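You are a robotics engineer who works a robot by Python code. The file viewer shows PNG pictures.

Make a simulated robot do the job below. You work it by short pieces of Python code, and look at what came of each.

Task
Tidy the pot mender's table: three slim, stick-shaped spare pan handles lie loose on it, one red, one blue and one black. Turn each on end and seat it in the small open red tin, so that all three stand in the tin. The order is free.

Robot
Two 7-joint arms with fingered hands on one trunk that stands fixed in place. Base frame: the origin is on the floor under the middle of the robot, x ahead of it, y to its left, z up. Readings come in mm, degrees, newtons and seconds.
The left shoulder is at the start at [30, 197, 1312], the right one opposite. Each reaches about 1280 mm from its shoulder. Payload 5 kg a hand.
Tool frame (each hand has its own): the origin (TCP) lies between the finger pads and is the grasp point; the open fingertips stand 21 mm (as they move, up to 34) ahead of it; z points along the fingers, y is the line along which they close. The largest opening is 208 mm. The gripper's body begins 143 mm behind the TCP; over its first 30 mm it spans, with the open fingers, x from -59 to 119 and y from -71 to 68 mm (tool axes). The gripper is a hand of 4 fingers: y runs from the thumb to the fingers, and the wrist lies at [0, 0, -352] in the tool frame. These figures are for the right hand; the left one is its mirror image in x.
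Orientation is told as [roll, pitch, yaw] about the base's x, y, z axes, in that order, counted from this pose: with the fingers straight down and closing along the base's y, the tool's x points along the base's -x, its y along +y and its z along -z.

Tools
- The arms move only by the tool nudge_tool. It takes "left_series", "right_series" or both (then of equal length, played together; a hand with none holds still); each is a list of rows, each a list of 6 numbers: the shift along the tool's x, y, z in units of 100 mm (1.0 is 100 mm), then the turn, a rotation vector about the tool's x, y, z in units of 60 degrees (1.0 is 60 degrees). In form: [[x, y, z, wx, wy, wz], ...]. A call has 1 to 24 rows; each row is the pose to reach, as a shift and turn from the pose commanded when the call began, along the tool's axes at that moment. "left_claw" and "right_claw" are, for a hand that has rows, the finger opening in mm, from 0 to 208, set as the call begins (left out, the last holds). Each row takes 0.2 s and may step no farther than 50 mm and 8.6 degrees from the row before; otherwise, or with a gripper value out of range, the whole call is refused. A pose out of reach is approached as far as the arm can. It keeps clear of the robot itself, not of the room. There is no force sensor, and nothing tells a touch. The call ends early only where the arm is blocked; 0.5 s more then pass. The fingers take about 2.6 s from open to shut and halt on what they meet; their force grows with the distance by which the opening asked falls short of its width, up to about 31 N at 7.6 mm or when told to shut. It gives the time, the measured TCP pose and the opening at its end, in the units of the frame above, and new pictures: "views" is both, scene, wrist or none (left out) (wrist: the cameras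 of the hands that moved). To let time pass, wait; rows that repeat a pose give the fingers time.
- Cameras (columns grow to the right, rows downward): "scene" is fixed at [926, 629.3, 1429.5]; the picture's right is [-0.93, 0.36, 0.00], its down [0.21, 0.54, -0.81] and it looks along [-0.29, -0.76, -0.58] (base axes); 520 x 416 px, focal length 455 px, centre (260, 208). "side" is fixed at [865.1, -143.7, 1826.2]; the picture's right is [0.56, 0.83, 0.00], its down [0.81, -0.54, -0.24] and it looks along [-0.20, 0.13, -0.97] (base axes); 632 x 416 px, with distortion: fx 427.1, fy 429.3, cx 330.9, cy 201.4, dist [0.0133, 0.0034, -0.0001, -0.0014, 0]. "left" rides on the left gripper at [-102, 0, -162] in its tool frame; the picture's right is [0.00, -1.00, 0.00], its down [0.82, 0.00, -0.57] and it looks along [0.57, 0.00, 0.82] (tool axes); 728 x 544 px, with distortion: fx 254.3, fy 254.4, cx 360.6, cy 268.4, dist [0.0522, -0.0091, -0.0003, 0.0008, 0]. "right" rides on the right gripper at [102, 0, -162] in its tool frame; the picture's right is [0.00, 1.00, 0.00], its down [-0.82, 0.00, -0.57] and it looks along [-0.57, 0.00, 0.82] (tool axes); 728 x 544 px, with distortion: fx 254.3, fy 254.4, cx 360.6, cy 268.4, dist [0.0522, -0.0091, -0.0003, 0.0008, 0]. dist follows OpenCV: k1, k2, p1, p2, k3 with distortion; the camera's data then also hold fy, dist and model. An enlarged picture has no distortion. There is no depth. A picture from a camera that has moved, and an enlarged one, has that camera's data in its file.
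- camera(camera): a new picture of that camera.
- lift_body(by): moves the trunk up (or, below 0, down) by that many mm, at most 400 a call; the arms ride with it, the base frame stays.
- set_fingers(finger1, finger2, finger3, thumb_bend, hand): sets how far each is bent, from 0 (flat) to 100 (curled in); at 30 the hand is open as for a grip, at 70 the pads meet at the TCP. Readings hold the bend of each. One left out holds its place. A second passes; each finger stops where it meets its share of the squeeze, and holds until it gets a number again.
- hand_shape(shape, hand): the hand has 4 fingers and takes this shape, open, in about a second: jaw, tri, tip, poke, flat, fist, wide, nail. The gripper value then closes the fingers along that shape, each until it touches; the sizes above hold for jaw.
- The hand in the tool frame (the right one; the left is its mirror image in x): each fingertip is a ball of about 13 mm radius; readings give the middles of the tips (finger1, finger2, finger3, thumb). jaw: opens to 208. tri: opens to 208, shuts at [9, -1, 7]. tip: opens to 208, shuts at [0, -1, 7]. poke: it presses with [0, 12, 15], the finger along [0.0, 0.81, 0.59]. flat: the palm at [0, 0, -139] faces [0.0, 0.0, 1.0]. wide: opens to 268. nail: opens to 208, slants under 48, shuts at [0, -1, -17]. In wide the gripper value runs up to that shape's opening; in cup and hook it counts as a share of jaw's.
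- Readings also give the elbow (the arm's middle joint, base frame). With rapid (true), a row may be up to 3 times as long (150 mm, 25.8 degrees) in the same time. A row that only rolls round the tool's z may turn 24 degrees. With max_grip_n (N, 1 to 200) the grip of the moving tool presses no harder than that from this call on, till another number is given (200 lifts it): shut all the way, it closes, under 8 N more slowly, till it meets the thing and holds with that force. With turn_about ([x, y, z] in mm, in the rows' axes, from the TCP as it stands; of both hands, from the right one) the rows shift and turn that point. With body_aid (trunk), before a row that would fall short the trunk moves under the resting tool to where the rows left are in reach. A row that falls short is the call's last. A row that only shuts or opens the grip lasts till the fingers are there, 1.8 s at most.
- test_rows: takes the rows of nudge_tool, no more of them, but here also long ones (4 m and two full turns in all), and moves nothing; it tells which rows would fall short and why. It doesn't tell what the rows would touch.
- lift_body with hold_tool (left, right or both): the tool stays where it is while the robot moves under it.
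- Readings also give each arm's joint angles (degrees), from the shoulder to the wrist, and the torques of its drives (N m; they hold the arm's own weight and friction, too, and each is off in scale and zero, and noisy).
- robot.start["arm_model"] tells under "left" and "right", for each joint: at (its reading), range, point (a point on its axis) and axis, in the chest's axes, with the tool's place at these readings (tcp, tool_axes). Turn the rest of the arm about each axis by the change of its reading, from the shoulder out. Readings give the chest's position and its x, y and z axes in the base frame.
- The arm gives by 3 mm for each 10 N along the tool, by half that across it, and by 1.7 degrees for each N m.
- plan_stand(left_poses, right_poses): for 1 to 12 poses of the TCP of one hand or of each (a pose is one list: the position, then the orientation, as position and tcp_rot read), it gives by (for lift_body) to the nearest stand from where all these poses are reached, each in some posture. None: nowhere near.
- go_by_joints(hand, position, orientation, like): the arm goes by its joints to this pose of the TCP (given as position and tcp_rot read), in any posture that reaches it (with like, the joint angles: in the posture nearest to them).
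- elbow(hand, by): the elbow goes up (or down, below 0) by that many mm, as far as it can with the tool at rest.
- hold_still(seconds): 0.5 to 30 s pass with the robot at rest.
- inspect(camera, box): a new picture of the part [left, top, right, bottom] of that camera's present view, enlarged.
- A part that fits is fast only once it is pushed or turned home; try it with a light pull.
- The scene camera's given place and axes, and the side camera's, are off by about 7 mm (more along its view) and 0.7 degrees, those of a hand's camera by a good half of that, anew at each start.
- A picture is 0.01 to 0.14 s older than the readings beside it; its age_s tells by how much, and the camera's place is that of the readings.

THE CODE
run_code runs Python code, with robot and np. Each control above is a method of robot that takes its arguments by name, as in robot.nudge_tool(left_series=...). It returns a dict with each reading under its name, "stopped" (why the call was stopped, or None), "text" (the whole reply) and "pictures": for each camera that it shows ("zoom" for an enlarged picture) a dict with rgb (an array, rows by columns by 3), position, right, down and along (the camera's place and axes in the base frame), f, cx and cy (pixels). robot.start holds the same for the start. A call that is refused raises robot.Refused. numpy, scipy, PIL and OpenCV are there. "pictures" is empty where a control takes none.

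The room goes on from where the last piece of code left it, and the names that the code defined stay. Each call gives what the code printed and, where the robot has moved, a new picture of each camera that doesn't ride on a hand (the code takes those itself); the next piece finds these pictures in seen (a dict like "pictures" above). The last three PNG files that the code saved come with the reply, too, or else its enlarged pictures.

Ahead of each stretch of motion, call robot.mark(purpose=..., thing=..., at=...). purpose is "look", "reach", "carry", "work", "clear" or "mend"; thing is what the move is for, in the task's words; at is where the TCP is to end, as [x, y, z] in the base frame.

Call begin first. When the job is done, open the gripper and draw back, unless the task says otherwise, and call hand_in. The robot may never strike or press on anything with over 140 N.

Request:
begin()

```text
The code runs in /workdir/runs/start0.
t: 0.0
left_position: [729.6, 186.7, 1143.5]
left_tcp_rot: [0.1, 0.0, 0.1]
left_width: 207.8
left_shape: jaw
left_bend: [30.0, 30.0, 30.0, 30.0]
left_fingertips: [[-37.2, 116.5, 7.9], [0.0, 117.3, 7.9], [37.2, 116.6, 7.1], [0.3, -120.1, 5.2]]
left_joint angles: [-7.9, 33.7, -2.5, 88.7, -21.3, 61.2, 106.7]
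left_joint torques: [-14.93, -46.01, 6.56, -17.49, -0.67, -0.04, 0.43]
left_elbow: [327.8, 287.8, 1675.7]
right_position: [723.6, -366.1, 1058.7]
right_tcp_rot: [-0.1, 0.2, 0.0]
right_width: 207.6
right_shape: jaw
right_bend: [30.0, 30.0, 30.0, 30.0]
right_fingertips: [[37.2, 115.9, 8.9], [-0.3, 115.8, 9.0], [-37.4, 115.8, 9.7], [0.0, -118.2, 5.9]]
right_joint angles: [4.6, 35.2, -8.1, 89.5, -18.9, 53.1, -90.0]
right_joint torques: [-21.09, -51.44, 7.72, -18.52, 0.26, 0.95, 0.27]
right_elbow: [338.7, -351.1, 1644.8]
trunk travel left (down, up): [-165.0, 325.0]
chest position: [5.7, -1.0, 1311.4]
chest axes: [[1.0, 0.0, -0.0044], [0.0, 1.0, 0.0005], [0.0044, -0.0005, 1.0]]
at 0 s; pictures: scene, side
```

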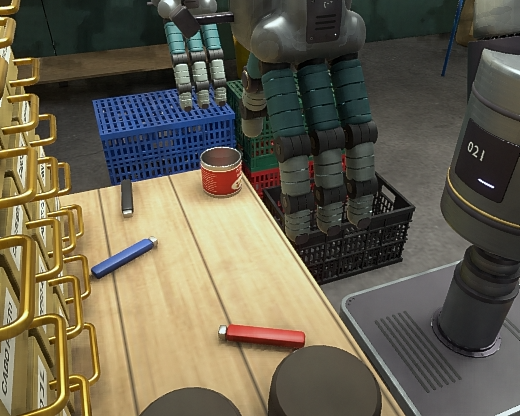

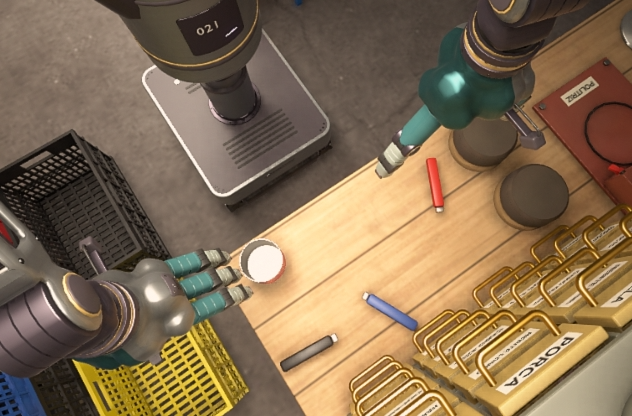

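```python
import numpy as np, cv2
from PIL import Image
print(robot.start.keys())
for k,v in robot.start['pictures'].items():
    print(k,{a:(b if a!='rgb' else b.shape) for a,b in v.items()})
print(robot.start['arm_model'])
P={}
for c in ['left','right']:
    r=robot.camera(camera=c)
    P[c]=r['pictures'][c]
    print({a:(b if a!='rgb' else b.shape) for a,b in P[c].items()})
    Image.fromarray(P[c]['rgb']).resize((1456,1088),Image.LANCZOS).save(c+'.png')
```

```text
dict_keys(['stopped', 'text', 't', 'left_position', 'left_tcp_rot', 'left_width', 'left_shape', 'left_bend', 'left_fingertips', 'left_joint angles', 'left_joint torques', 'left_elbow', 'right_position', 'right_tcp_rot', 'right_width', 'right_shape', 'right_bend', 'right_fingertips', 'right_joint angles', 'right_joint torques', 'right_elbow', 'trunk travel left (down, up)', 'chest position', 'chest axes', 'pictures', 'arm_model'])
scene {'position': array([ 926. ,  629.3, 1429.5]), 'right': array([-0.9321,  0.3622,  0.    ]), 'down': array([ 0.2108,  0.5424, -0.8132]), 'along': array([-0.2946, -0.758 , -0.5819]), 'f': 455.3, 'cx': 260.0, 'cy': 208.0, 'age_s': 0.097, 'rgb': (416, 520, 3)}
right {'position': array([ 620.1, -366.1, 1219.6]), 'right': array([5.2e-03, 1.0e+00, 4.0e-04]), 'down': array([ 0.8213, -0.0044,  0.5705]), 'along': array([ 0.5705, -0.0026, -0.8213]), 'f': 254.3, 'cx': 360.6, 'cy': 268.4, 'fy': 254.4, 'dist': array([ 0.0522, -0.0091, -0.0003,  0.0008,  0.    ]), 'model': 'radial', 'age_s': 0.042, 'rgb': (544, 728, 3)}
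left {'position': array([ 830.1,  185.9, 1306.6]), 'right': array([ 5.1e-03, -1.0e+00, -3.0e-04]), 'down': array([-0.8202, -0.0043,  0.572 ]), 'along': array([-0.572 , -0.0027, -0.8202]), 'f': 254.3, 'cx': 360.6, 'cy': 268.4, 'fy': 254.4, 'dist': array([ 0.0522, -0.0091, -0.0003,  0.0008,  0.    ]), 'model': 'radial', 'age_s': 0.048, 'rgb': (544, 728, 3)}
side {'position': array([ 865.1, -143.7, 1826.2]), 'right': array([0.5574, 0.8303, 0.    ]), 'down': array([ 0.8057, -0.5409, -0.2412]), 'along': array([-0.2002,  0.1344, -0.9705]), 'f': 427.1, 'cx': 330.9, 'cy': 201.4, 'fy': 429.3, 'dist': array([ 0.0133,  0.0034, -0.0001, -0.0014,  0.    ]), 'model': 'radial', 'age_s': 0.095, 'rgb': (416, 632, 3)}
{'left': {'at': [-7.87, 33.74, -2.5, 88.68, -21.32, 61.23, 106.69], 'range': [[-129.0, 129.0], [-84.0, 118.0], [-147.0, 147.0], [2.0, 147.0], [-164.0, 164.0], [-115.0, 115.0], [-172.0, 172.0]], 'point': [[25.0, 136.4, -165.4], [24.2, 197.5, 1.7], [102.7, 228.2, 117.9], [321.6, 288.8, 367.8], [463.5, 262.7, 336.1], [716.8, 187.1, 193.6], [717.3, 187.0, 123.6]], 'axis': [[-0.0041, 0.3433, 0.9392], [0.1385, 0.9304, -0.3395], [-0.5467, -0.214, -0.8096], [0.1024, 0.9424, -0.3183], [-0.8434, 0.2519, 0.4745], [0.2871, 0.9579, 0.0018], [-0.0079, 0.0005, 1.0]], 'slides': [False, False, False, False, False, False, False], 'tcp': [719.6, 186.9, -158.6], 'tool_axes': [[-1.0, -0.0001, -0.0079], [0.0, 1.0, -0.0005], [0.0079, -0.0005, -1.0]]}, 'right': {'at': [4.57, 35.15, -8.05, 89.45, -18.89, 53.06, -89.97], 'range': [[-129.0, 129.0], [-84.0, 118.0], [-147.0, 147.0], [2.0, 147.0], [-164.0, 164.0], [-115.0, 115.0], [-172.0, 172.0]], 'point': [[25.0, -135.3, -165.3], [24.2, -196.3, 1.9], [106.1, -242.6, 110.3], [331.7, -350.7, 337.2], [469.5, -364.6, 285.9], [710.9, -364.5, 107.3], [711.5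, -364.5, 37.3]], 'axis': [[0.0041, 0.3425, -0.9395], [0.0782, 0.9365, 0.3417], [0.5707, -0.3231, 0.755], [0.192, 0.9463, 0.26], [0.8039, 0.0003, -0.5948], [-0.0007, 1.0, -0.0004], [0.0077, -0.0003, -1.0]], 'slides': [False, False, False, False, False, False, False], 'tcp': [713.6, -364.6, -244.9], 'tool_axes': [[-1.0, -0.0001, -0.0077], [-0.0001, 1.0, -0.0004], [0.0077, -0.0003, -1.0]]}}
{'position': array([ 830.1,  185.9, 1306.6]), 'right': array([ 5.1e-03, -1.0e+00, -3.0e-04]), 'down': array([-0.8202, -0.0043,  0.572 ]), 'along': array([-0.572 , -0.0027, -0.8202]), 'f': 254.3, 'cx': 360.6, 'cy': 268.4, 'fy': 254.4, 'dist': array([ 0.0522, -0.0091, -0.0003,  0.0008,  0.    ]), 'model': 'radial', 'age_s': 0.048, 'rgb': (544, 728, 3)}
{'position': array([ 620.1, -366.1, 1219.6]), 'right': array([5.2e-03, 1.0e+00, 4.0e-04]), 'down': array([ 0.8213, -0.0044,  0.5705]), 'along': array([ 0.5705, -0.0026, -0.8213]), 'f': 254.3, 'cx': 360.6, 'cy': 268.4, 'fy': 254.4, 'dist': array([ 0.0522, -0.0091, -0.0003,  0.0008,  0.    ]), 'model': 'radial', 'age_s': 0.042, 'rgb': (544, 728, 3)}
at 0 s; pictures: left.png, right.png
```

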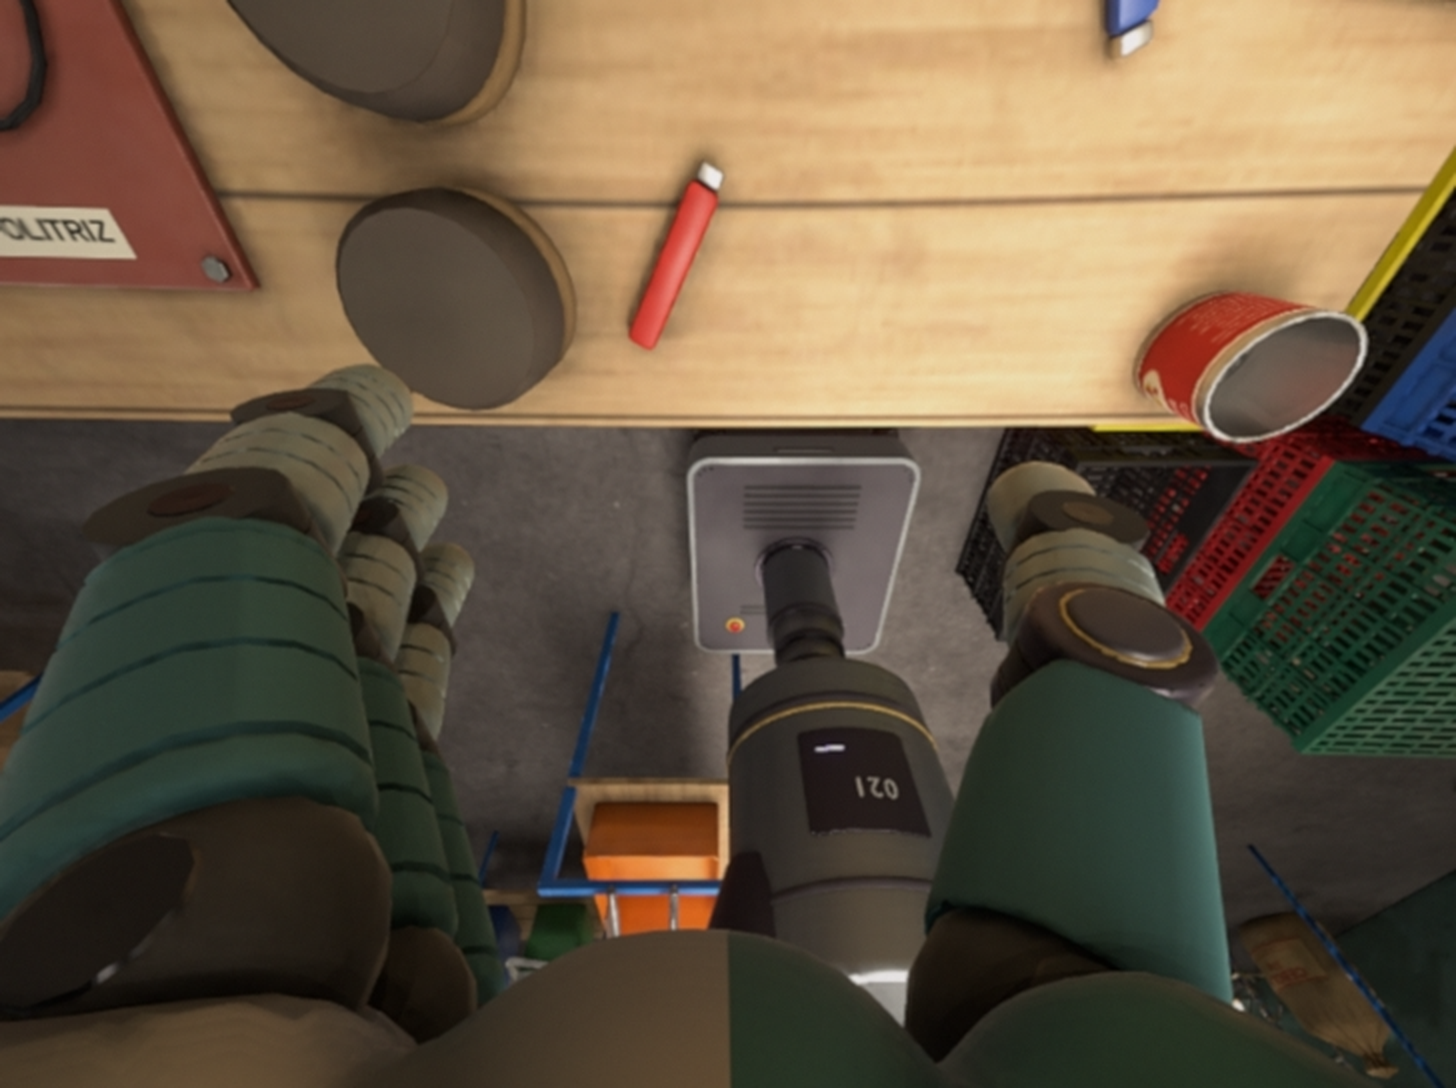

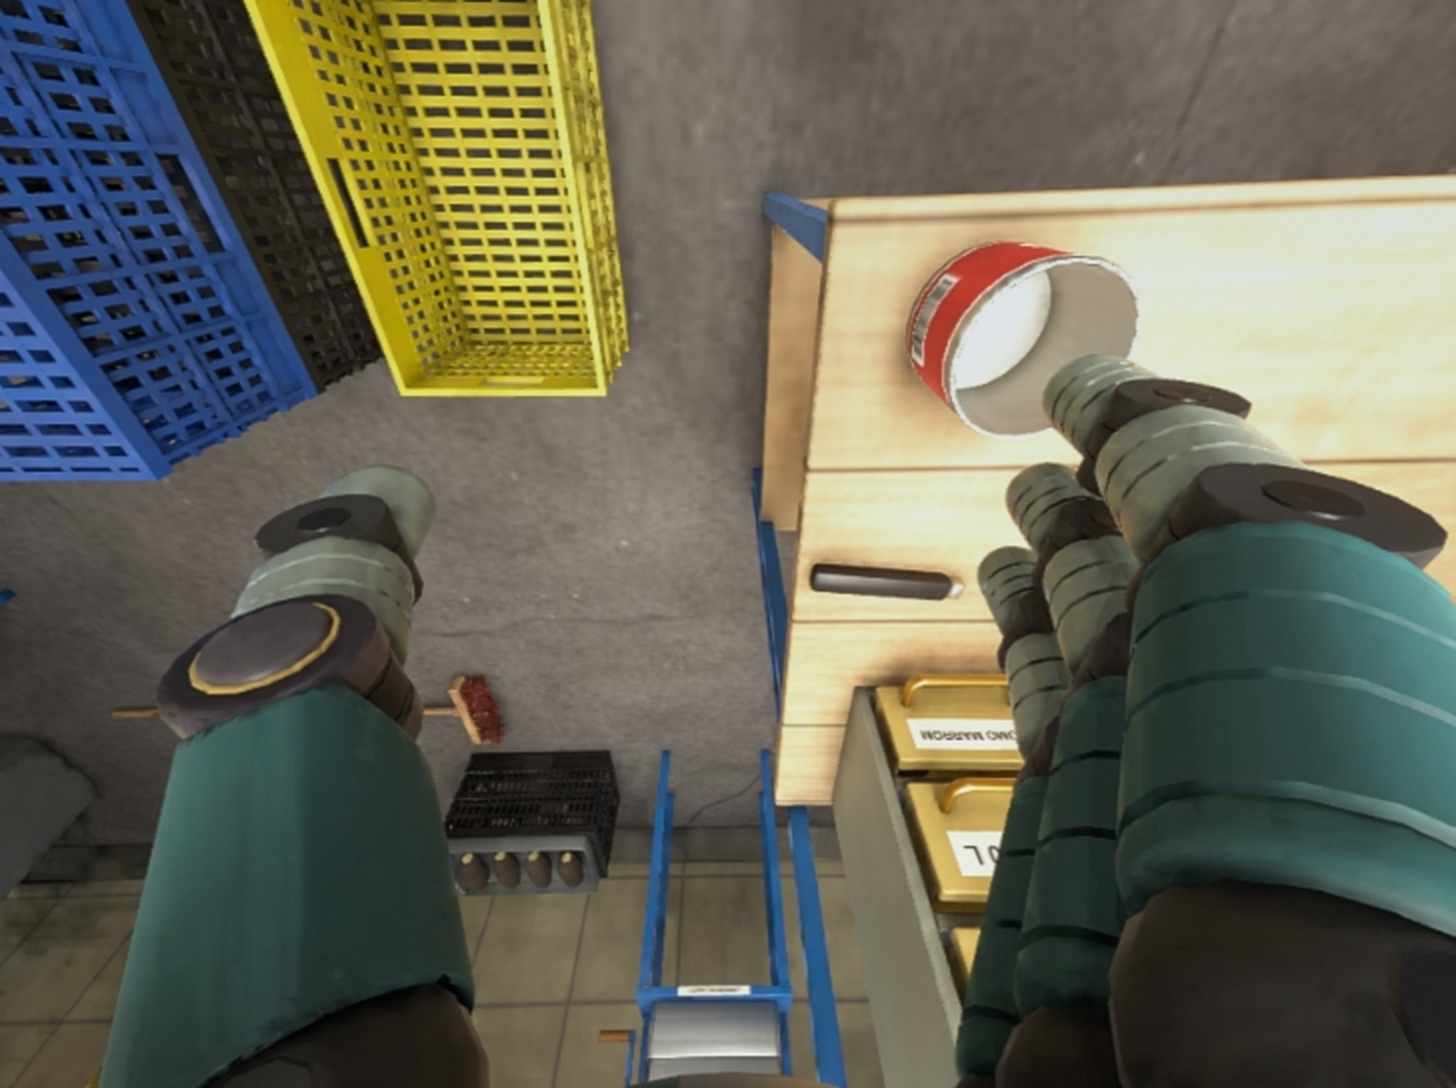

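```python
Z={}
def zoom(name,cam,box,save=True):
    r=robot.inspect(camera=cam,box=box)
    p=r['pictures']['zoom']; Z[name]=p
    if save: Image.fromarray(p['rgb']).save(name+'.png')
    print(name,p['rgb'].shape,{a:b for a,b in p.items() if a!='rgb'})
    return p
zoom('side_tin','side',[222,220,312,310])
zoom('side_bk','side',[265,270,435,390])
zoom('side_red','side',[385,135,485,235])
```

```text
side_tin (415, 632, 3) {'position': array([ 865.1, -143.7, 1826.2]), 'right': array([0.5574, 0.8303, 0.    ]), 'down': array([ 0.8057, -0.5409, -0.2412]), 'along': array([-0.2002,  0.1344, -0.9705]), 'f': 1980.3, 'cx': 611.7, 'cy': -85.7, 'age_s': 0.095}
side_bk (415, 632, 3) {'position': array([ 865.1, -143.7, 1826.2]), 'right': array([0.5574, 0.8303, 0.    ]), 'down': array([ 0.8057, -0.5409, -0.2412]), 'along': array([-0.2002,  0.1344, -0.9705]), 'f': 1490.1, 'cx': 249.0, 'cy': -238.1, 'age_s': 0.095}
side_red (415, 632, 3) {'position': array([ 865.1, -143.7, 1826.2]), 'right': array([0.5574, 0.8303, 0.    ]), 'down': array([ 0.8057, -0.5409, -0.2412]), 'along': array([-0.2002,  0.1344, -0.9705]), 'f': 1781.6, 'cx': -118.3, 'cy': 275.4, 'age_s': 0.095}
at 0 s; pictures: side_tin.png, side_bk.png, side_red.png
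```

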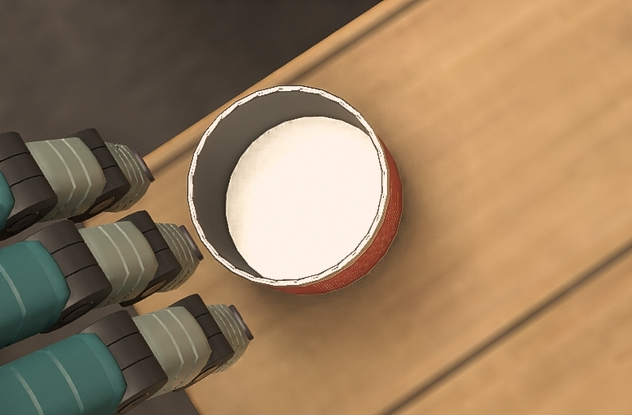

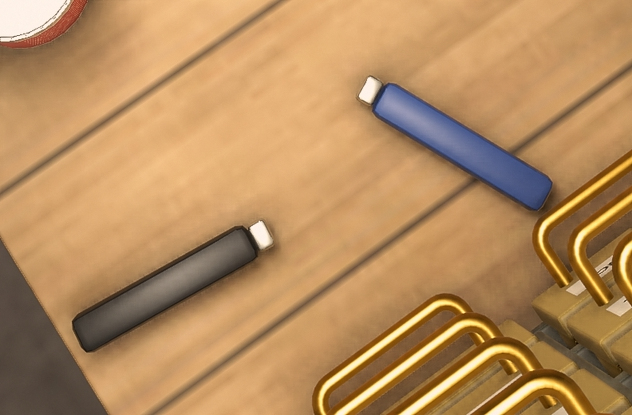

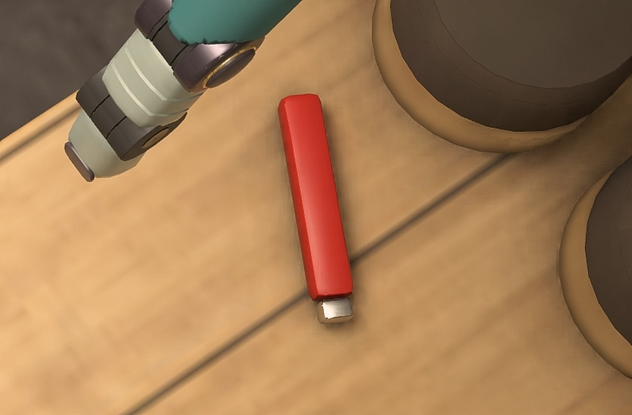

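```python
zoom('sc_tin','scene',[180,130,265,215])
zoom('sc_bk','scene',[70,170,190,290])
zoom('sc_red','scene',[205,285,325,385])
```

```text
sc_tin (416, 520, 3) {'position': array([ 926. ,  629.3, 1429.5]), 'right': array([-0.9321,  0.3622,  0.    ]), 'down': array([ 0.2108,  0.5424, -0.8132]), 'along': array([-0.2946, -0.758 , -0.5819]), 'f': 2228.5, 'cx': 443.5, 'cy': 381.7, 'age_s': 0.097}
sc_bk (416, 520, 3) {'position': array([ 926. ,  629.3, 1429.5]), 'right': array([-0.9321,  0.3622,  0.    ]), 'down': array([ 0.2108,  0.5424, -0.8132]), 'along': array([-0.2946, -0.758 , -0.5819]), 'f': 1578.5, 'cx': 710.7, 'cy': 131.7, 'age_s': 0.097}
sc_red (416, 520, 3) {'position': array([ 926. ,  629.3, 1429.5]), 'right': array([-0.9321,  0.3622,  0.    ]), 'down': array([ 0.2108,  0.5424, -0.8132]), 'along': array([-0.2946, -0.758 , -0.5819]), 'f': 1894.2, 'cx': 239.2, 'cy': -320.3, 'age_s': 0.097}
at 0 s; pictures: sc_tin.png, sc_bk.png, sc_red.png
```

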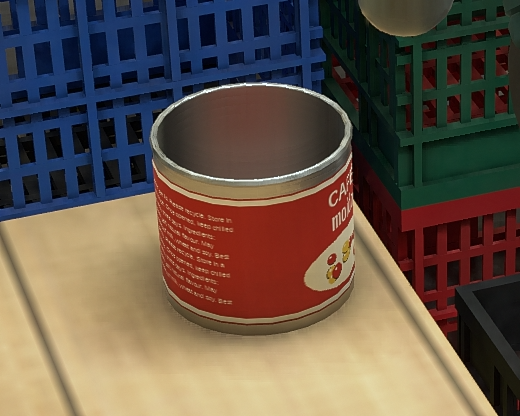

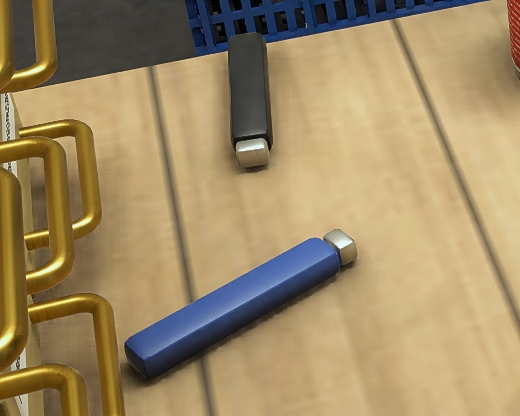

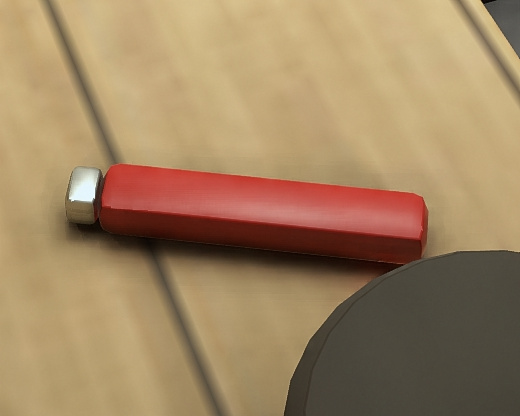

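```python
zoom('r_tin','right',[440,105,590,235])
zoom('r_bk','right',[390,255,510,325])
zoom('l_red','left',[280,65,400,190])
```

```text
r_tin (543, 728, 3) {'position': array([ 620.1, -366.1, 1219.6]), 'right': array([5.2e-03, 1.0e+00, 4.0e-04]), 'down': array([ 0.8213, -0.0044,  0.5705]), 'along': array([ 0.5705, -0.0026, -0.8213]), 'f': 1084.0, 'cx': -272.6, 'cy': 679.7, 'age_s': 0.042}
r_bk (543, 728, 3) {'position': array([ 620.1, -366.1, 1219.6]), 'right': array([5.2e-03, 1.0e+00, 4.0e-04]), 'down': array([ 0.8213, -0.0044,  0.5705]), 'along': array([ 0.5705, -0.0026, -0.8213]), 'f': 1576.1, 'cx': -181.7, 'cy': 138.0, 'age_s': 0.042}
l_red (543, 728, 3) {'position': array([ 830.1,  185.9, 1306.6]), 'right': array([ 5.1e-03, -1.0e+00, -3.0e-04]), 'down': array([-0.8202, -0.0043,  0.572 ]), 'along': array([-0.572 , -0.0027, -0.8202]), 'f': 1151.4, 'cx': 456.2, 'cy': 894.3, 'age_s': 0.048}
at 0 s; pictures: r_tin.png, r_bk.png, l_red.png
```

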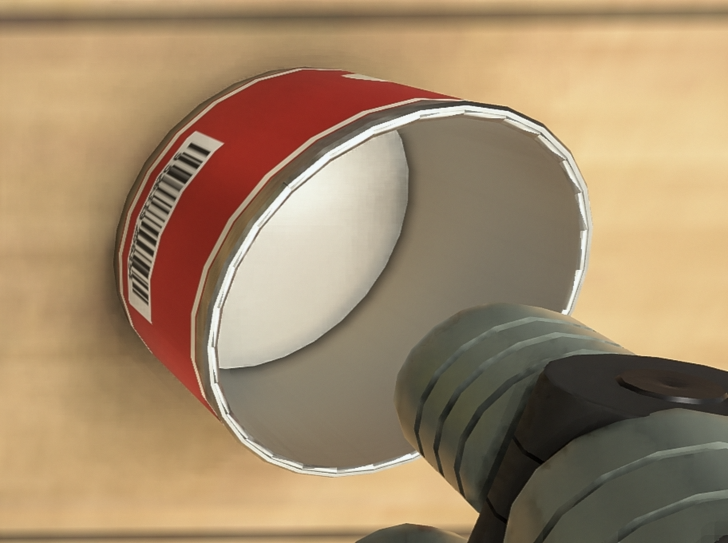

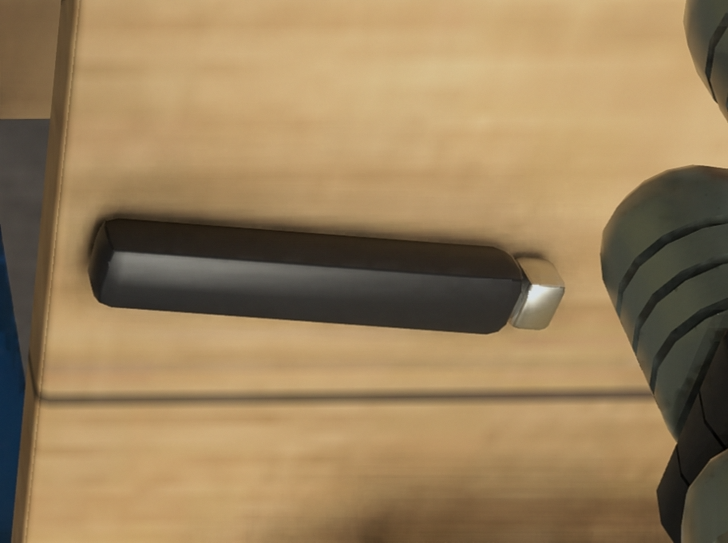

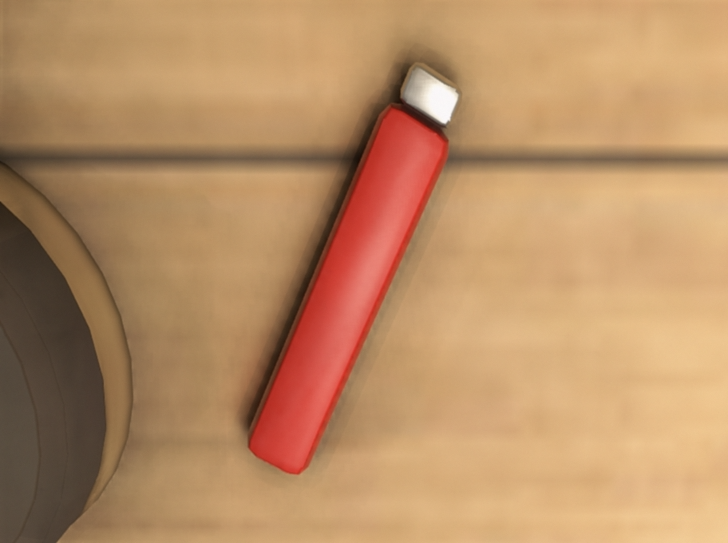

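```python
zoom('side_rack','side',[330,200,632,416])
zoom('sc_rack','scene',[0,100,260,330])
zoom('l_tin','left',[555,120,700,240])
```

```text
side_rack (415, 632, 3) {'position': array([ 865.1, -143.7, 1826.2]), 'right': array([0.5574, 0.8303, 0.    ]), 'down': array([ 0.8057, -0.5409, -0.2412]), 'along': array([-0.2002,  0.1344, -0.9705]), 'f': 827.5, 'cx': 26.4, 'cy': 2.6, 'age_s': 0.095}
sc_rack (416, 520, 3) {'position': array([ 926. ,  629.3, 1429.5]), 'right': array([-0.9321,  0.3622,  0.    ]), 'down': array([ 0.2108,  0.5424, -0.8132]), 'along': array([-0.2946, -0.758 , -0.5819]), 'f': 823.6, 'cx': 470.3, 'cy': 195.3, 'age_s': 0.097}
l_tin (543, 728, 3) {'position': array([ 830.1,  185.9, 1306.6]), 'right': array([ 5.1e-03, -1.0e+00, -3.0e-04]), 'down': array([-0.8202, -0.0043,  0.572 ]), 'along': array([-0.572 , -0.0027, -0.8202]), 'f': 1190.3, 'cx': -820.4, 'cy': 667.4, 'age_s': 0.048}
at 0 s; pictures: side_rack.png, sc_rack.png, l_tin.png
```

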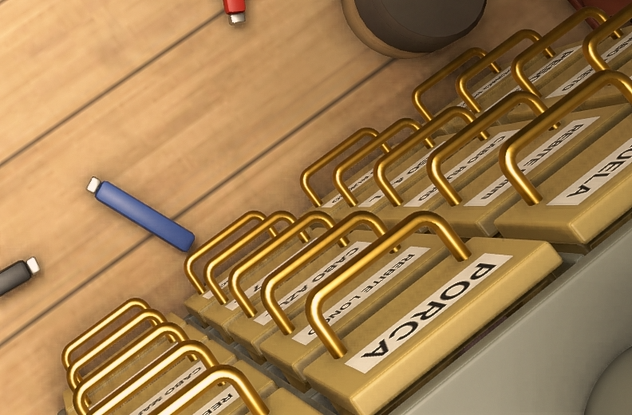

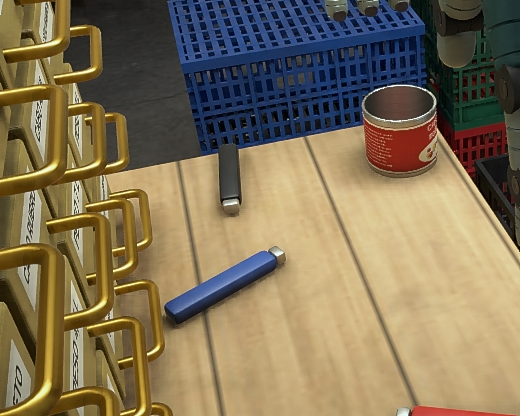

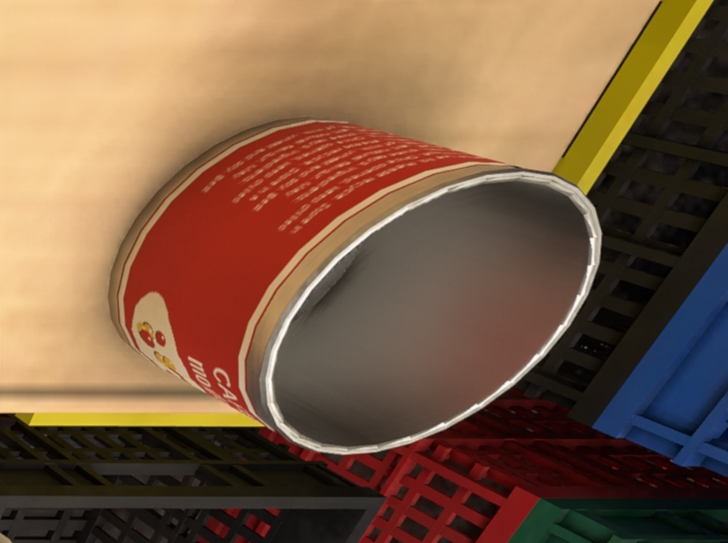

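```python
from scipy.spatial.transform import Rotation as Rot
from scipy.optimize import least_squares
np.set_printoptions(precision=1,suppress=True,linewidth=150)
def ray(p,u,v):
    if 'dist' in p:
        K=np.array([[p['f'],0,p['cx']],[0,p.get('fy',p['f']),p['cy']],[0,0,1]])
        x,y=cv2.undistortPoints(np.array([[[u,v]]],float),K,np.array(p['dist']))[0,0]
    else:
        x,y=(u-p['cx'])/p['f'],(v-p['cy'])/p['f']
    d=x*p['right']+y*p['down']+p['along']
    return np.array(p['position']),d/np.linalg.norm(d)
def proj(p,X):
    X=np.atleast_2d(X)-p['position']
    x=X@p['right']/(X@p['along']); y=X@p['down']/(X@p['along'])
    if 'dist' in p:
        k1,k2,p1,p2,k3=p['dist']; r2=x*x+y*y; s=1+k1*r2+k2*r2**2+k3*r2**3
        x,y=x*s+2*p1*x*y+p2*(r2+2*x*x), y*s+p1*(r2+2*y*y)+2*p2*x*y
    return np.stack([p['f']*x+p['cx'],p.get('fy',p['f'])*y+p['cy']],1)
def tri(obs):
    A=np.zeros((3,3));b=np.zeros(3);rs=[]
    for p,u,v in obs:
        o,d=ray(Z[p] if isinstance(p,str) else p,u,v);M=np.eye(3)-np.outer(d,d);A+=M;b+=M@o;rs.append((o,M))
    X=np.linalg.solve(A,b)
    return X,np.array([np.linalg.norm(M@(X-o)) for o,M in rs])
def onz(p,u,v,z):
    o,d=ray(Z[p] if isinstance(p,str) else p,u,v);return o+d*(z-o[2])/d[2]
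print('tin top',tri([('side_tin',289,186),('sc_tin',252,134),('r_tin',400,290),('l_tin',432,312)]))
print('black tang',tri([('side_bk',261,235),('sc_bk',252,152),('r_bk',538,293)]))
print('black butt',tri([('side_bk',82,334),('sc_bk',247,42),('r_bk',100,262)]))
print('blue tang',tri([('side_bk',369,90),('sc_bk',341,247),(P['left'],565,20)]))
print('blue butt',tri([('side_bk',544,195),('sc_bk',137,360)]))
print('red tang',tri([('side_red',335,309),('sc_red',84,195),('l_red',431,93)]))
print('red butt',tri([('side_red',299,100),('sc_red',422,228),('l_red',279,458)]))
```

```text
tin top (array([ 701.2, -204.5,  943.8]), array([ 7.4,  9.3,  7.8, 10.7]))
black tang (array([ 912.1, -167.7,  879.5]), array([8.2, 5.7, 3.5]))
black butt (array([ 899.2, -290.2,  879.9]), array([7.6, 6.9, 1.2]))
blue tang (array([883.3, -63.1, 874. ]), array([ 4.7, 10.1,  9.2]))
blue butt (array([991. , -14.3, 875.4]), array([5.9, 5.9]))
red tang (array([822.6, 188.8, 875.1]), array([5.1, 7.5, 8.6]))
red butt (array([714. , 245.8, 873.1]), array([4.6, 7.7, 7.6]))
at 0 s; pictures: none, as the robot has not moved
```

```python
zoom('side_edge','side',[215,290,365,410])
zoom('side_wheels','side',[430,95,590,245])
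zoom('r_edge','right',[370,85,520,375])
```

```text
side_edge (415, 632, 3) {'position': array([ 865.1, -143.7, 1826.2]), 'right': array([0.6, 0.8, 0. ]), 'down': array([ 0.8, -0.5, -0.2]), 'along': array([-0.2,  0.1, -1. ]), 'f': 1489.0, 'cx': 457.9, 'cy': -306.6, 'age_s': 0.095}
side_wheels (415, 632, 3) {'position': array([ 865.1, -143.7, 1826.2]), 'right': array([0.6, 0.8, 0. ]), 'down': array([ 0.8, -0.5, -0.2]), 'along': array([-0.2,  0.1, -1. ]), 'f': 1189.1, 'cx': -181.6, 'cy': 294.2, 'age_s': 0.095}
r_edge (543, 728, 3) {'position': array([ 620.1, -366.1, 1219.6]), 'right': array([0., 1., 0.]), 'down': array([ 0.8, -0. ,  0.6]), 'along': array([ 0.6, -0. , -0.8]), 'f': 485.0, 'cx': 206.4, 'cy': 341.2, 'age_s': 0.042}
at 0 s; pictures: side_edge.png, side_wheels.png, r_edge.png
```

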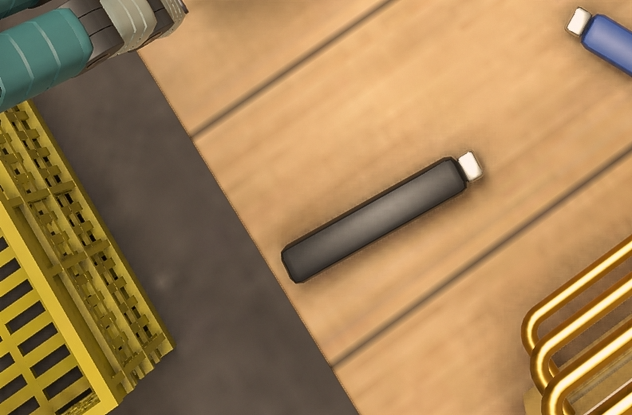

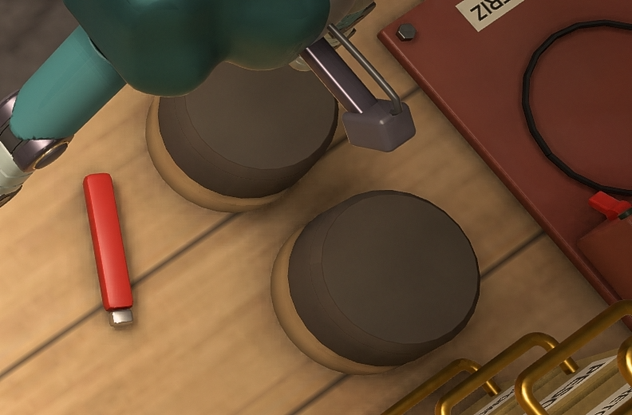

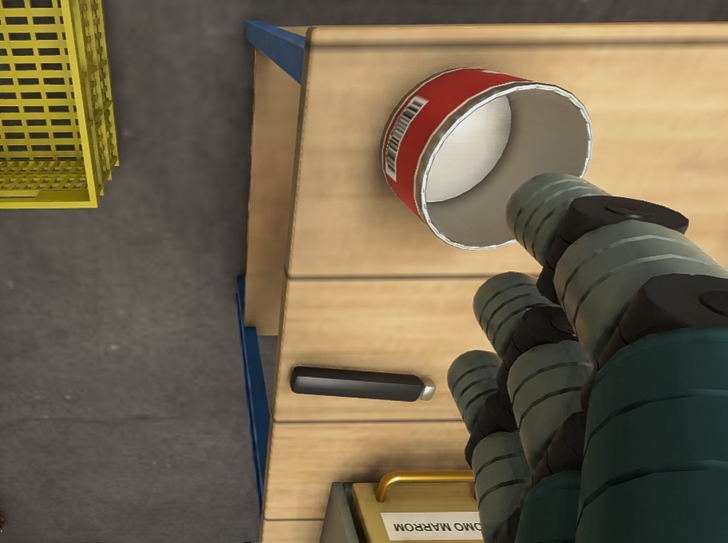

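```python
zoom('l_wheels','left',[100,0,310,215])
zoom('sc_wheels','scene',[130,300,400,416])
zoom('l_blue','left',[520,0,620,60])
```

```text
l_wheels (543, 728, 3) {'position': array([ 830.1,  185.9, 1306.6]), 'right': array([ 0., -1., -0.]), 'down': array([-0.8, -0. ,  0.6]), 'along': array([-0.6, -0. , -0.8]), 'f': 672.1, 'cx': 758.9, 'cy': 677.9, 'age_s': 0.048}
sc_wheels (416, 520, 3) {'position': array([ 926. ,  629.3, 1429.5]), 'right': array([-0.9,  0.4,  0. ]), 'down': array([ 0.2,  0.5, -0.8]), 'along': array([-0.3, -0.8, -0.6]), 'f': 877.0, 'cx': 250.4, 'cy': 15.4, 'age_s': 0.097}
l_blue (543, 728, 3) {'position': array([ 830.1,  185.9, 1306.6]), 'right': array([ 0., -1., -0.]), 'down': array([-0.8, -0. ,  0.6]), 'along': array([-0.6, -0. , -0.8]), 'f': 1978.7, 'cx': -1173.2, 'cy': 2023.9, 'age_s': 0.048}
at 0 s; pictures: l_wheels.png, sc_wheels.png, l_blue.png
```

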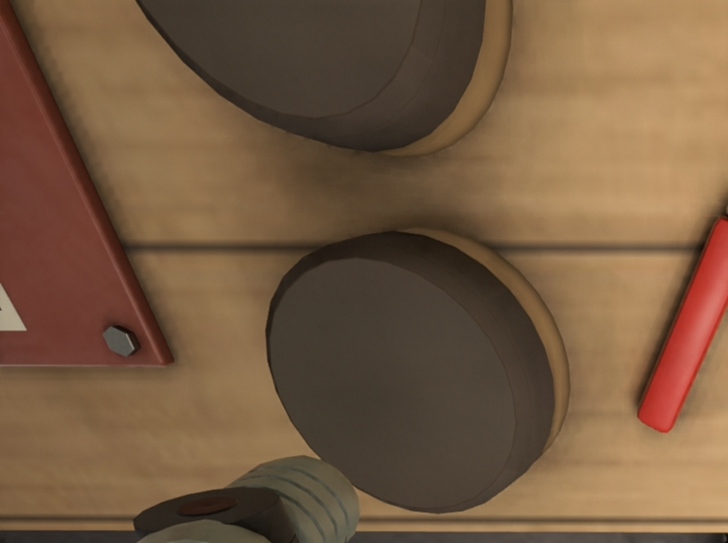

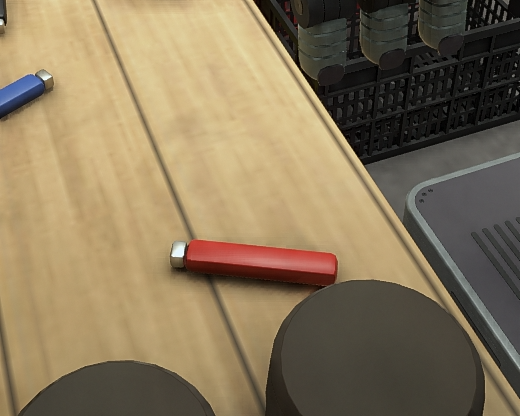

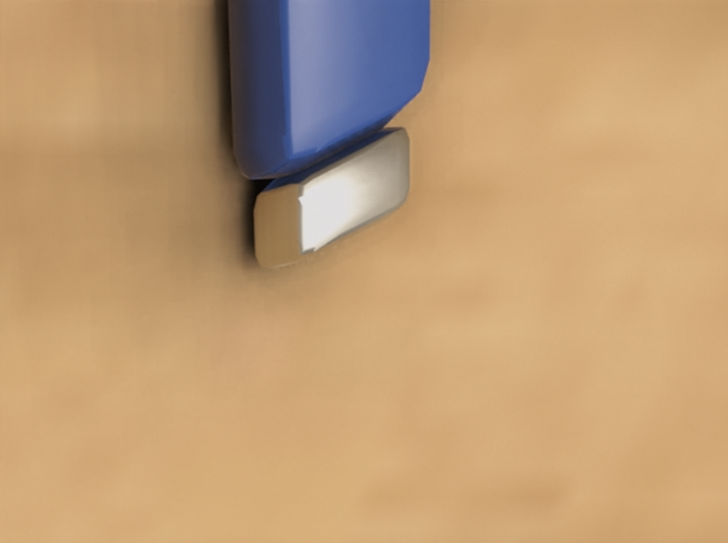

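```python
def camname(n):
    return {'side':'side','sc':'scene','r':'right','l':'left'}[n.split('_')[0]]
CAMS=['side','scene','right','left']
def corr(p,c):
    B=np.array([p['right'],p['down'],p['along']]).T
    U,_,Vt=np.linalg.svd(B);B=U@Vt
    B2=B@Rot.from_rotvec(np.radians(c[3:])).as_matrix()
    q=dict(p);q['position']=np.array(p['position'])+B@c[:3];q['right'],q['down'],q['along']=B2.T
    return q
pts={ # name: (init, obs)
 'bk_t':[('side_bk',261,235),('sc_bk',252,152),('r_bk',538,293),('side_edge',470,165)],
 'bk_b':[('side_bk',81,335),('r_bk',99,262),('side_edge',290,266)],
 'bl_t':[('side_bk',369,90),('sc_bk',341,247),('l_blue',332,198)],
 'bl_b':[('side_bk',545,195),('sc_bk',136,360)],
 'rd_t':[('side_red',335,309),('sc_red',84,195),('l_red',431,94)],
 'rd_b':[('side_red',299,98),('sc_red',424,229),('l_red',277,461)],
 'E1':[('side_edge',193,137),('sc_bk',391,20),('r_edge',288,276)],
 'E2':[('side_edge',332,366),('sc_bk',151,66),('r_bk',38,399)],
 'bolt':[('side_wheels',406,32),('l_wheels',119,341)],
}
lines={ # table lines along y
 'L0':[('side_tin',415,2),('side_tin',150,172),('r_tin',20,19),('r_tin',700,13),('r_edge',330,45),('l_wheels',500,521),('l_wheels',20,520),('l_tin',30,395),('sc_tin',395,290),('sc_tin',470,400),('sc_red',465,5),('side_red',30,140)],
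 'L1':[('side_bk',2,192),('side_bk',282,2),('side_red',130,411),('side_red',490,163),('sc_red',48,3),('sc_red',219,412),('sc_bk',515,305),('r_tin',20,537),('r_tin',340,532),('l_red',10,157),('l_red',720,160),('l_wheels',150,246),('side_wheels',530,237)],
 'L2':[('side_bk',152,412),('side_bk',628,63),('sc_bk',211,412),('sc_bk',175,200),('r_bk',640,394)],
}
rim=[('side_tin',187,190),('side_tin',285,85),('side_tin',391,180),('side_tin',292,287),('side_tin',217,116),('side_tin',362,116),('side_tin',216,258),('side_tin',363,256),
 ('sc_tin',150,137),('sc_tin',250,83),('sc_tin',353,128),('sc_tin',190,96),('sc_tin',320,95),
 ('r_tin',592,215),('r_tin',335,476),('r_tin',207,365),('r_tin',540,120),('r_tin',250,446),
 ('l_tin',601,245),('l_tin',345,455),('l_tin',520,378),('l_tin',560,178),('l_tin',285,437)]
base=[('side_tin',404,198),('side_tin',315,294),('side_tin',378,262),('sc_tin',260,335),('sc_tin',190,319),('sc_tin',330,317),('r_tin',114,265),('r_tin',200,103),('r_tin',290,68),('l_tin',109,295),('l_tin',200,153),('l_tin',290,119)]
def fit(verbose=True):
    names=list(pts)
    x0=np.concatenate([np.zeros(24),[866,9,0],[655,795,935],[701,-205,943,46,45]]+[tri(pts[n])[0] for n in names])
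    def unpack(x):
        C={c:x[6*i:6*i+6] for i,c in enumerate(CAMS)}
        return C,x[24],x[25],x[26],dict(zip(['L0','L1','L2'],x[27:30])),x[30:35],{n:x[35+3*i:38+3*i] for i,n in enumerate(names)}
    def res(x):
        C,zt,hh,sl,L,T,X=unpack(x);r=[]
        cache={}
        def cp(n):
            if n not in cache: cache[n]=corr(Z[n],C[camname(n)])
            return cache[n]
        for c in CAMS:
            s=(5,5,7,.5,.5,.5) if c in('side','scene') else (2.5,2.5,3.5,.3,.3,.3)
            r+=list(C[c]/s)
        for n in names:
            for z,u,v in pts[n]:
                p=cp(z);d=(X[n]-p['position'])@p['along']
                r+=list((proj(p,X[n])[0]-[u,v])*d/p['f']/(1.5 if n.endswith('_b') else 0.8))
            if n in('E1','E2'): r+=[(X[n][2]-zt)/.7,(X[n][0]-L['L'+n[1]]-sl*X[n][1]/1000)/.7]
            elif n[:2] in('bk','bl','rd') and n[-1] in 'tb': r.append((X[n][2]-zt-hh)/.5)
        for l in lines:
            for z,u,v in lines[l]:
                q=onz(cp(z),u,v,zt);r.append((q[0]-L[l]-sl*q[1]/1000)/1.0)
        for z,u,v in rim:
            q=onz(cp(z),u,v,T[2]);r.append((np.linalg.norm(q[:2]-T[:2])-T[3])/.8)
        for z,u,v in base:
            q=onz(cp(z),u,v,zt);r.append((np.linalg.norm(q[:2]-T[:2])-T[4])/1.2)
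        return np.array(r)
    s=least_squares(res,x0,loss='soft_l1')
    cov=np.linalg.inv(s.jac.T@s.jac);sd=np.sqrt(np.diag(cov))
    out=unpack(s.x)
    if verbose:
        print('rms',np.sqrt(np.mean(s.fun**2)),'max',np.abs(s.fun).max())
        for c in CAMS: print(c,np.round(out[0][c],2).tolist())
        print('zt',out[1],'+-',sd[24],'hh',out[2],'slope',out[3],out[4],'tin',out[5],sd[30:35])
        for n in names: print(n,out[6][n])
    return out
C,zt,hh,sl,L,T,X=fit()
```

```text
rms 12.6879009352954 max 155.70973954402706
side [1.64, -5.56, 1.21, -0.01, 0.2, 0.32]
scene [-2.25, -0.29, -1.62, -0.35, -0.39, -0.03]
right [1.17, 1.75, 8.22, 0.0, 0.08, 0.13]
left [2.64, 2.83, 2.25, -0.35, 0.02, 0.11]
zt 865.750937905812 +- 4.497246889982446 hh 9.299050531175514 slope -0.4949003415131212 {'L0': np.float64(646.9862589481287), 'L1': np.float64(806.08912335894), 'L2': np.float64(964.3194856497399)} tin [ 702.9 -202.5  945.    44.6   43.2] [3.3 2.6 4.2 0.4 0.6]
bk_t [ 916.5 -165.3  875.2]
bk_b [ 903.6 -287.6  875.1]
bl_t [883.6 -60.9 874.9]
bl_b [995.2  -8.7 875.1]
rd_t [823.  190.4 875. ]
rd_b [714.1 247.9 875. ]
E1 [ 806.5 -298.8  865.2]
E2 [ 964.9 -298.9  865.7]
bolt [761.2 546.2 883.5]
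at 0 s; pictures: none, as the robot has not moved
```

```python
for l in lines:
    for z,u,v in lines[l]:
        q=onz(corr(Z[z],C[camname(z)]),u,v,zt);e=q[0]-L[l]-sl*q[1]/1000
        if abs(e)>1.2: print(l,z,u,v,q,e)
for z,u,v in rim:
    q=onz(corr(Z[z],C[camname(z)]),u,v,T[2]);print(z,round(np.linalg.norm(q[:2]-T[:2])-T[3],1),end='; ')
print()
for n in pts:
    for z,u,v in pts[n]:
        p=corr(Z[z],C[camname(z)]);d=(X[n]-p['position'])@p['along'];print(n,z,(proj(p,X[n])[0]-[u,v])*d/p['f'])
```

```text
L0 side_tin 150 172 [ 645.8 -260.4  865.8] -1.3064221115201717
L1 side_bk 282 2 [807.7 -74.8 865.8] 1.5429935776701151
L1 side_red 130 411 [804.3  65.8 865.8] -1.736598091433833
L1 side_red 490 163 [804.3 317.7 865.8] -1.6719730199728646
L1 sc_bk 515 305 [804.8   9.4 865.8] -1.2897154254171068
L1 side_wheels 530 237 [961.5 521.1 865.8] 155.70973954402706
L2 side_bk 628 63 [962.3  84.6 865.8] -1.942663202284181
side_tin 0.3; side_tin 0.1; side_tin 0.8; side_tin 0.2; side_tin 0.5; side_tin -0.6; side_tin -0.2; side_tin 1.6; sc_tin -0.2; sc_tin 0.4; sc_tin 0.0; sc_tin -0.2; sc_tin -0.7; r_tin -0.2; r_tin 0.4; r_tin -0.5; r_tin -0.1; r_tin -0.5; l_tin 0.1; l_tin 0.0; l_tin 0.1; l_tin -0.4; l_tin -0.0; 
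bk_t side_bk [ 0.2 -0.7]
bk_t sc_bk [0.2 0.3]
bk_t r_bk [-2.   0.3]
bk_t side_edge [0.1 0. ]
bk_b side_bk [-0.1  0.2]
bk_b r_bk [ 0.4 -0.3]
bk_b side_edge [-0.1  0.2]
bl_t side_bk [ 0.4 -0.2]
bl_t sc_bk [-0.6 -0.2]
bl_t l_blue [0.2 0.5]
bl_b side_bk [-0.5 -0.2]
bl_b sc_bk [-0.4  0.4]
rd_t side_red [0.5 0.4]
rd_t sc_red [ 0.3 -0.2]
rd_t l_red [0.1 0.2]
rd_b side_red [-0.3  0.1]
rd_b sc_red [ 0.1 -0.6]
rd_b l_red [-0.7 -0.3]
E1 side_edge [-0.8  0.2]
E1 sc_bk [ 1.4 -0.2]
E1 r_edge [0.8 1. ]
E2 side_edge [-0.5 -0.2]
E2 sc_bk [-0.1 -0.2]
E2 r_bk [ 0.4 -0.2]
bolt side_wheels [-0.1 -0.1]
bolt l_wheels [-0.1 -0.1]
at 0 s; pictures: none, as the robot has not moved
```

```python
lines['L1'].remove(('side_wheels',530,237));lines['L2'].append(('side_wheels',530,237))
C,zt,hh,sl,L,T,X=fit()
def cz(n): return corr(Z[n],C[camname(n)])
def tri2(obs): return tri([(cz(n),u,v) for n,u,v in obs])
# wheels: top circle fit
def circ(obs,x0,zfix=None):
    def res(x):
        z=x[3] if zfix is None else zfix
        return [np.linalg.norm(onz(cz(n),u,v,z)[:2]-x[:2])-x[2] for n,u,v in obs]
    s=least_squares(res,x0);return s.x,np.abs(s.fun).max()
print('w1 top',circ([('l_wheels',270,345),('l_wheels',350,258),('l_wheels',514,410),('l_wheels',445,510),('l_wheels',470,310),('sc_wheels',380,280),('sc_wheels',280,365),('sc_wheels',478,370),('side_wheels',260,168),('side_wheels',185,105)],[730,350,65,930]))
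print('w2 top',circ([('side_wheels',322,260),('side_wheels',400,191),('side_wheels',479,275),('side_wheels',405,344),('l_wheels',325,119),('l_wheels',424,10),('l_wheels',140,5),('sc_wheels',120,361),('sc_wheels',40,395),('sc_wheels',200,400)],[900,350,65,930]))
print('w1 base',circ([('l_wheels',570,385),('l_wheels',420,228),('l_wheels',520,280),('side_wheels',146,130),('side_wheels',225,212),('side_wheels',170,187)],[730,350,75],zt+10))
print('w2 base',circ([('side_wheels',271,285),('side_wheels',355,373),('side_wheels',295,345),('l_wheels',512,20),('l_wheels',410,155),('l_wheels',485,115)],[900,350,75],zt+10))
# pulls
print('pull low right col, right corner',tri2([('side_bk',318,398),('sc_bk',84,128)]))
print('pull low right col, left corner',tri2([('side_bk',450,300),('sc_bk',92,222)]))
print('pull low 2nd col, right corner',tri2([('side_bk',539,232),('sc_bk',101,304)]))
for n in['bk','bl','rd']:
    a=X[n+'_t']-X[n+'_b'];print(n,np.linalg.norm(a),np.degrees(np.arctan2(a[1],a[0])))
```

```text
rms 0.6304229304160566 max 2.688741450371981
side [0.32, -4.88, -1.55, -0.0, 0.34, 0.34]
scene [-1.58, 1.6, -5.41, -0.41, -0.43, -0.02]
right [0.35, 1.22, 9.41, 0.02, 0.02, 0.08]
left [1.56, 2.33, 1.67, -0.3, -0.08, 0.02]
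zt 862.1488357158256 +- 4.316722862837488 hh 9.696714372347222 slope -1.8229242764639675 {'L0': np.float64(646.989078857352), 'L1': np.float64(807.044272555467), 'L2': np.float64(966.0080043144283)} tin [ 703.4 -202.8  941.9   44.9   43.5] [3.1 2.3 4.  0.4 0.6]
bk_t [ 918.2 -165.4  872. ]
bk_b [ 905.1 -288.5  871.9]
bl_t [885.2 -60.3 871.7]
bl_b [997.5  -8.  871.9]
rd_t [824.2 192.5 871.8]
rd_b [714.6 250.5 871.8]
E1 [ 807.7 -299.6  861.6]
E2 [ 966.9 -299.8  862.1]
bolt [762.8 546.9 886.1]
w1 top (array([746.3, 369.9,  60.2, 942.4]), np.float64(1.254496334310204))
w2 top (array([916.4, 371.1,  61.2, 942.4]), np.float64(1.2597880515847137))
w1 base (array([747.2, 365.9,  68.7]), np.float64(3.150183315270411))
w2 base (array([916.3, 366.1,  69.3]), np.float64(1.208491098168949))
pull low right col, right corner (array([1008.6, -189.1,  897.3]), array([2.1, 2.1]))
pull low right col, left corner (array([1008.6,  -93.8,  899.7]), array([1.5, 1.5]))
pull low 2nd col, right corner (array([1008.2,  -27.1,  897.5]), array([1.2, 1.2]))
bk 123.76011708526896 83.93657095717387
bl 123.8908085706594 -155.02190596569903
rd 124.00021663149452 -27.879592076640765
at 0 s; pictures: none, as the robot has not moved
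```

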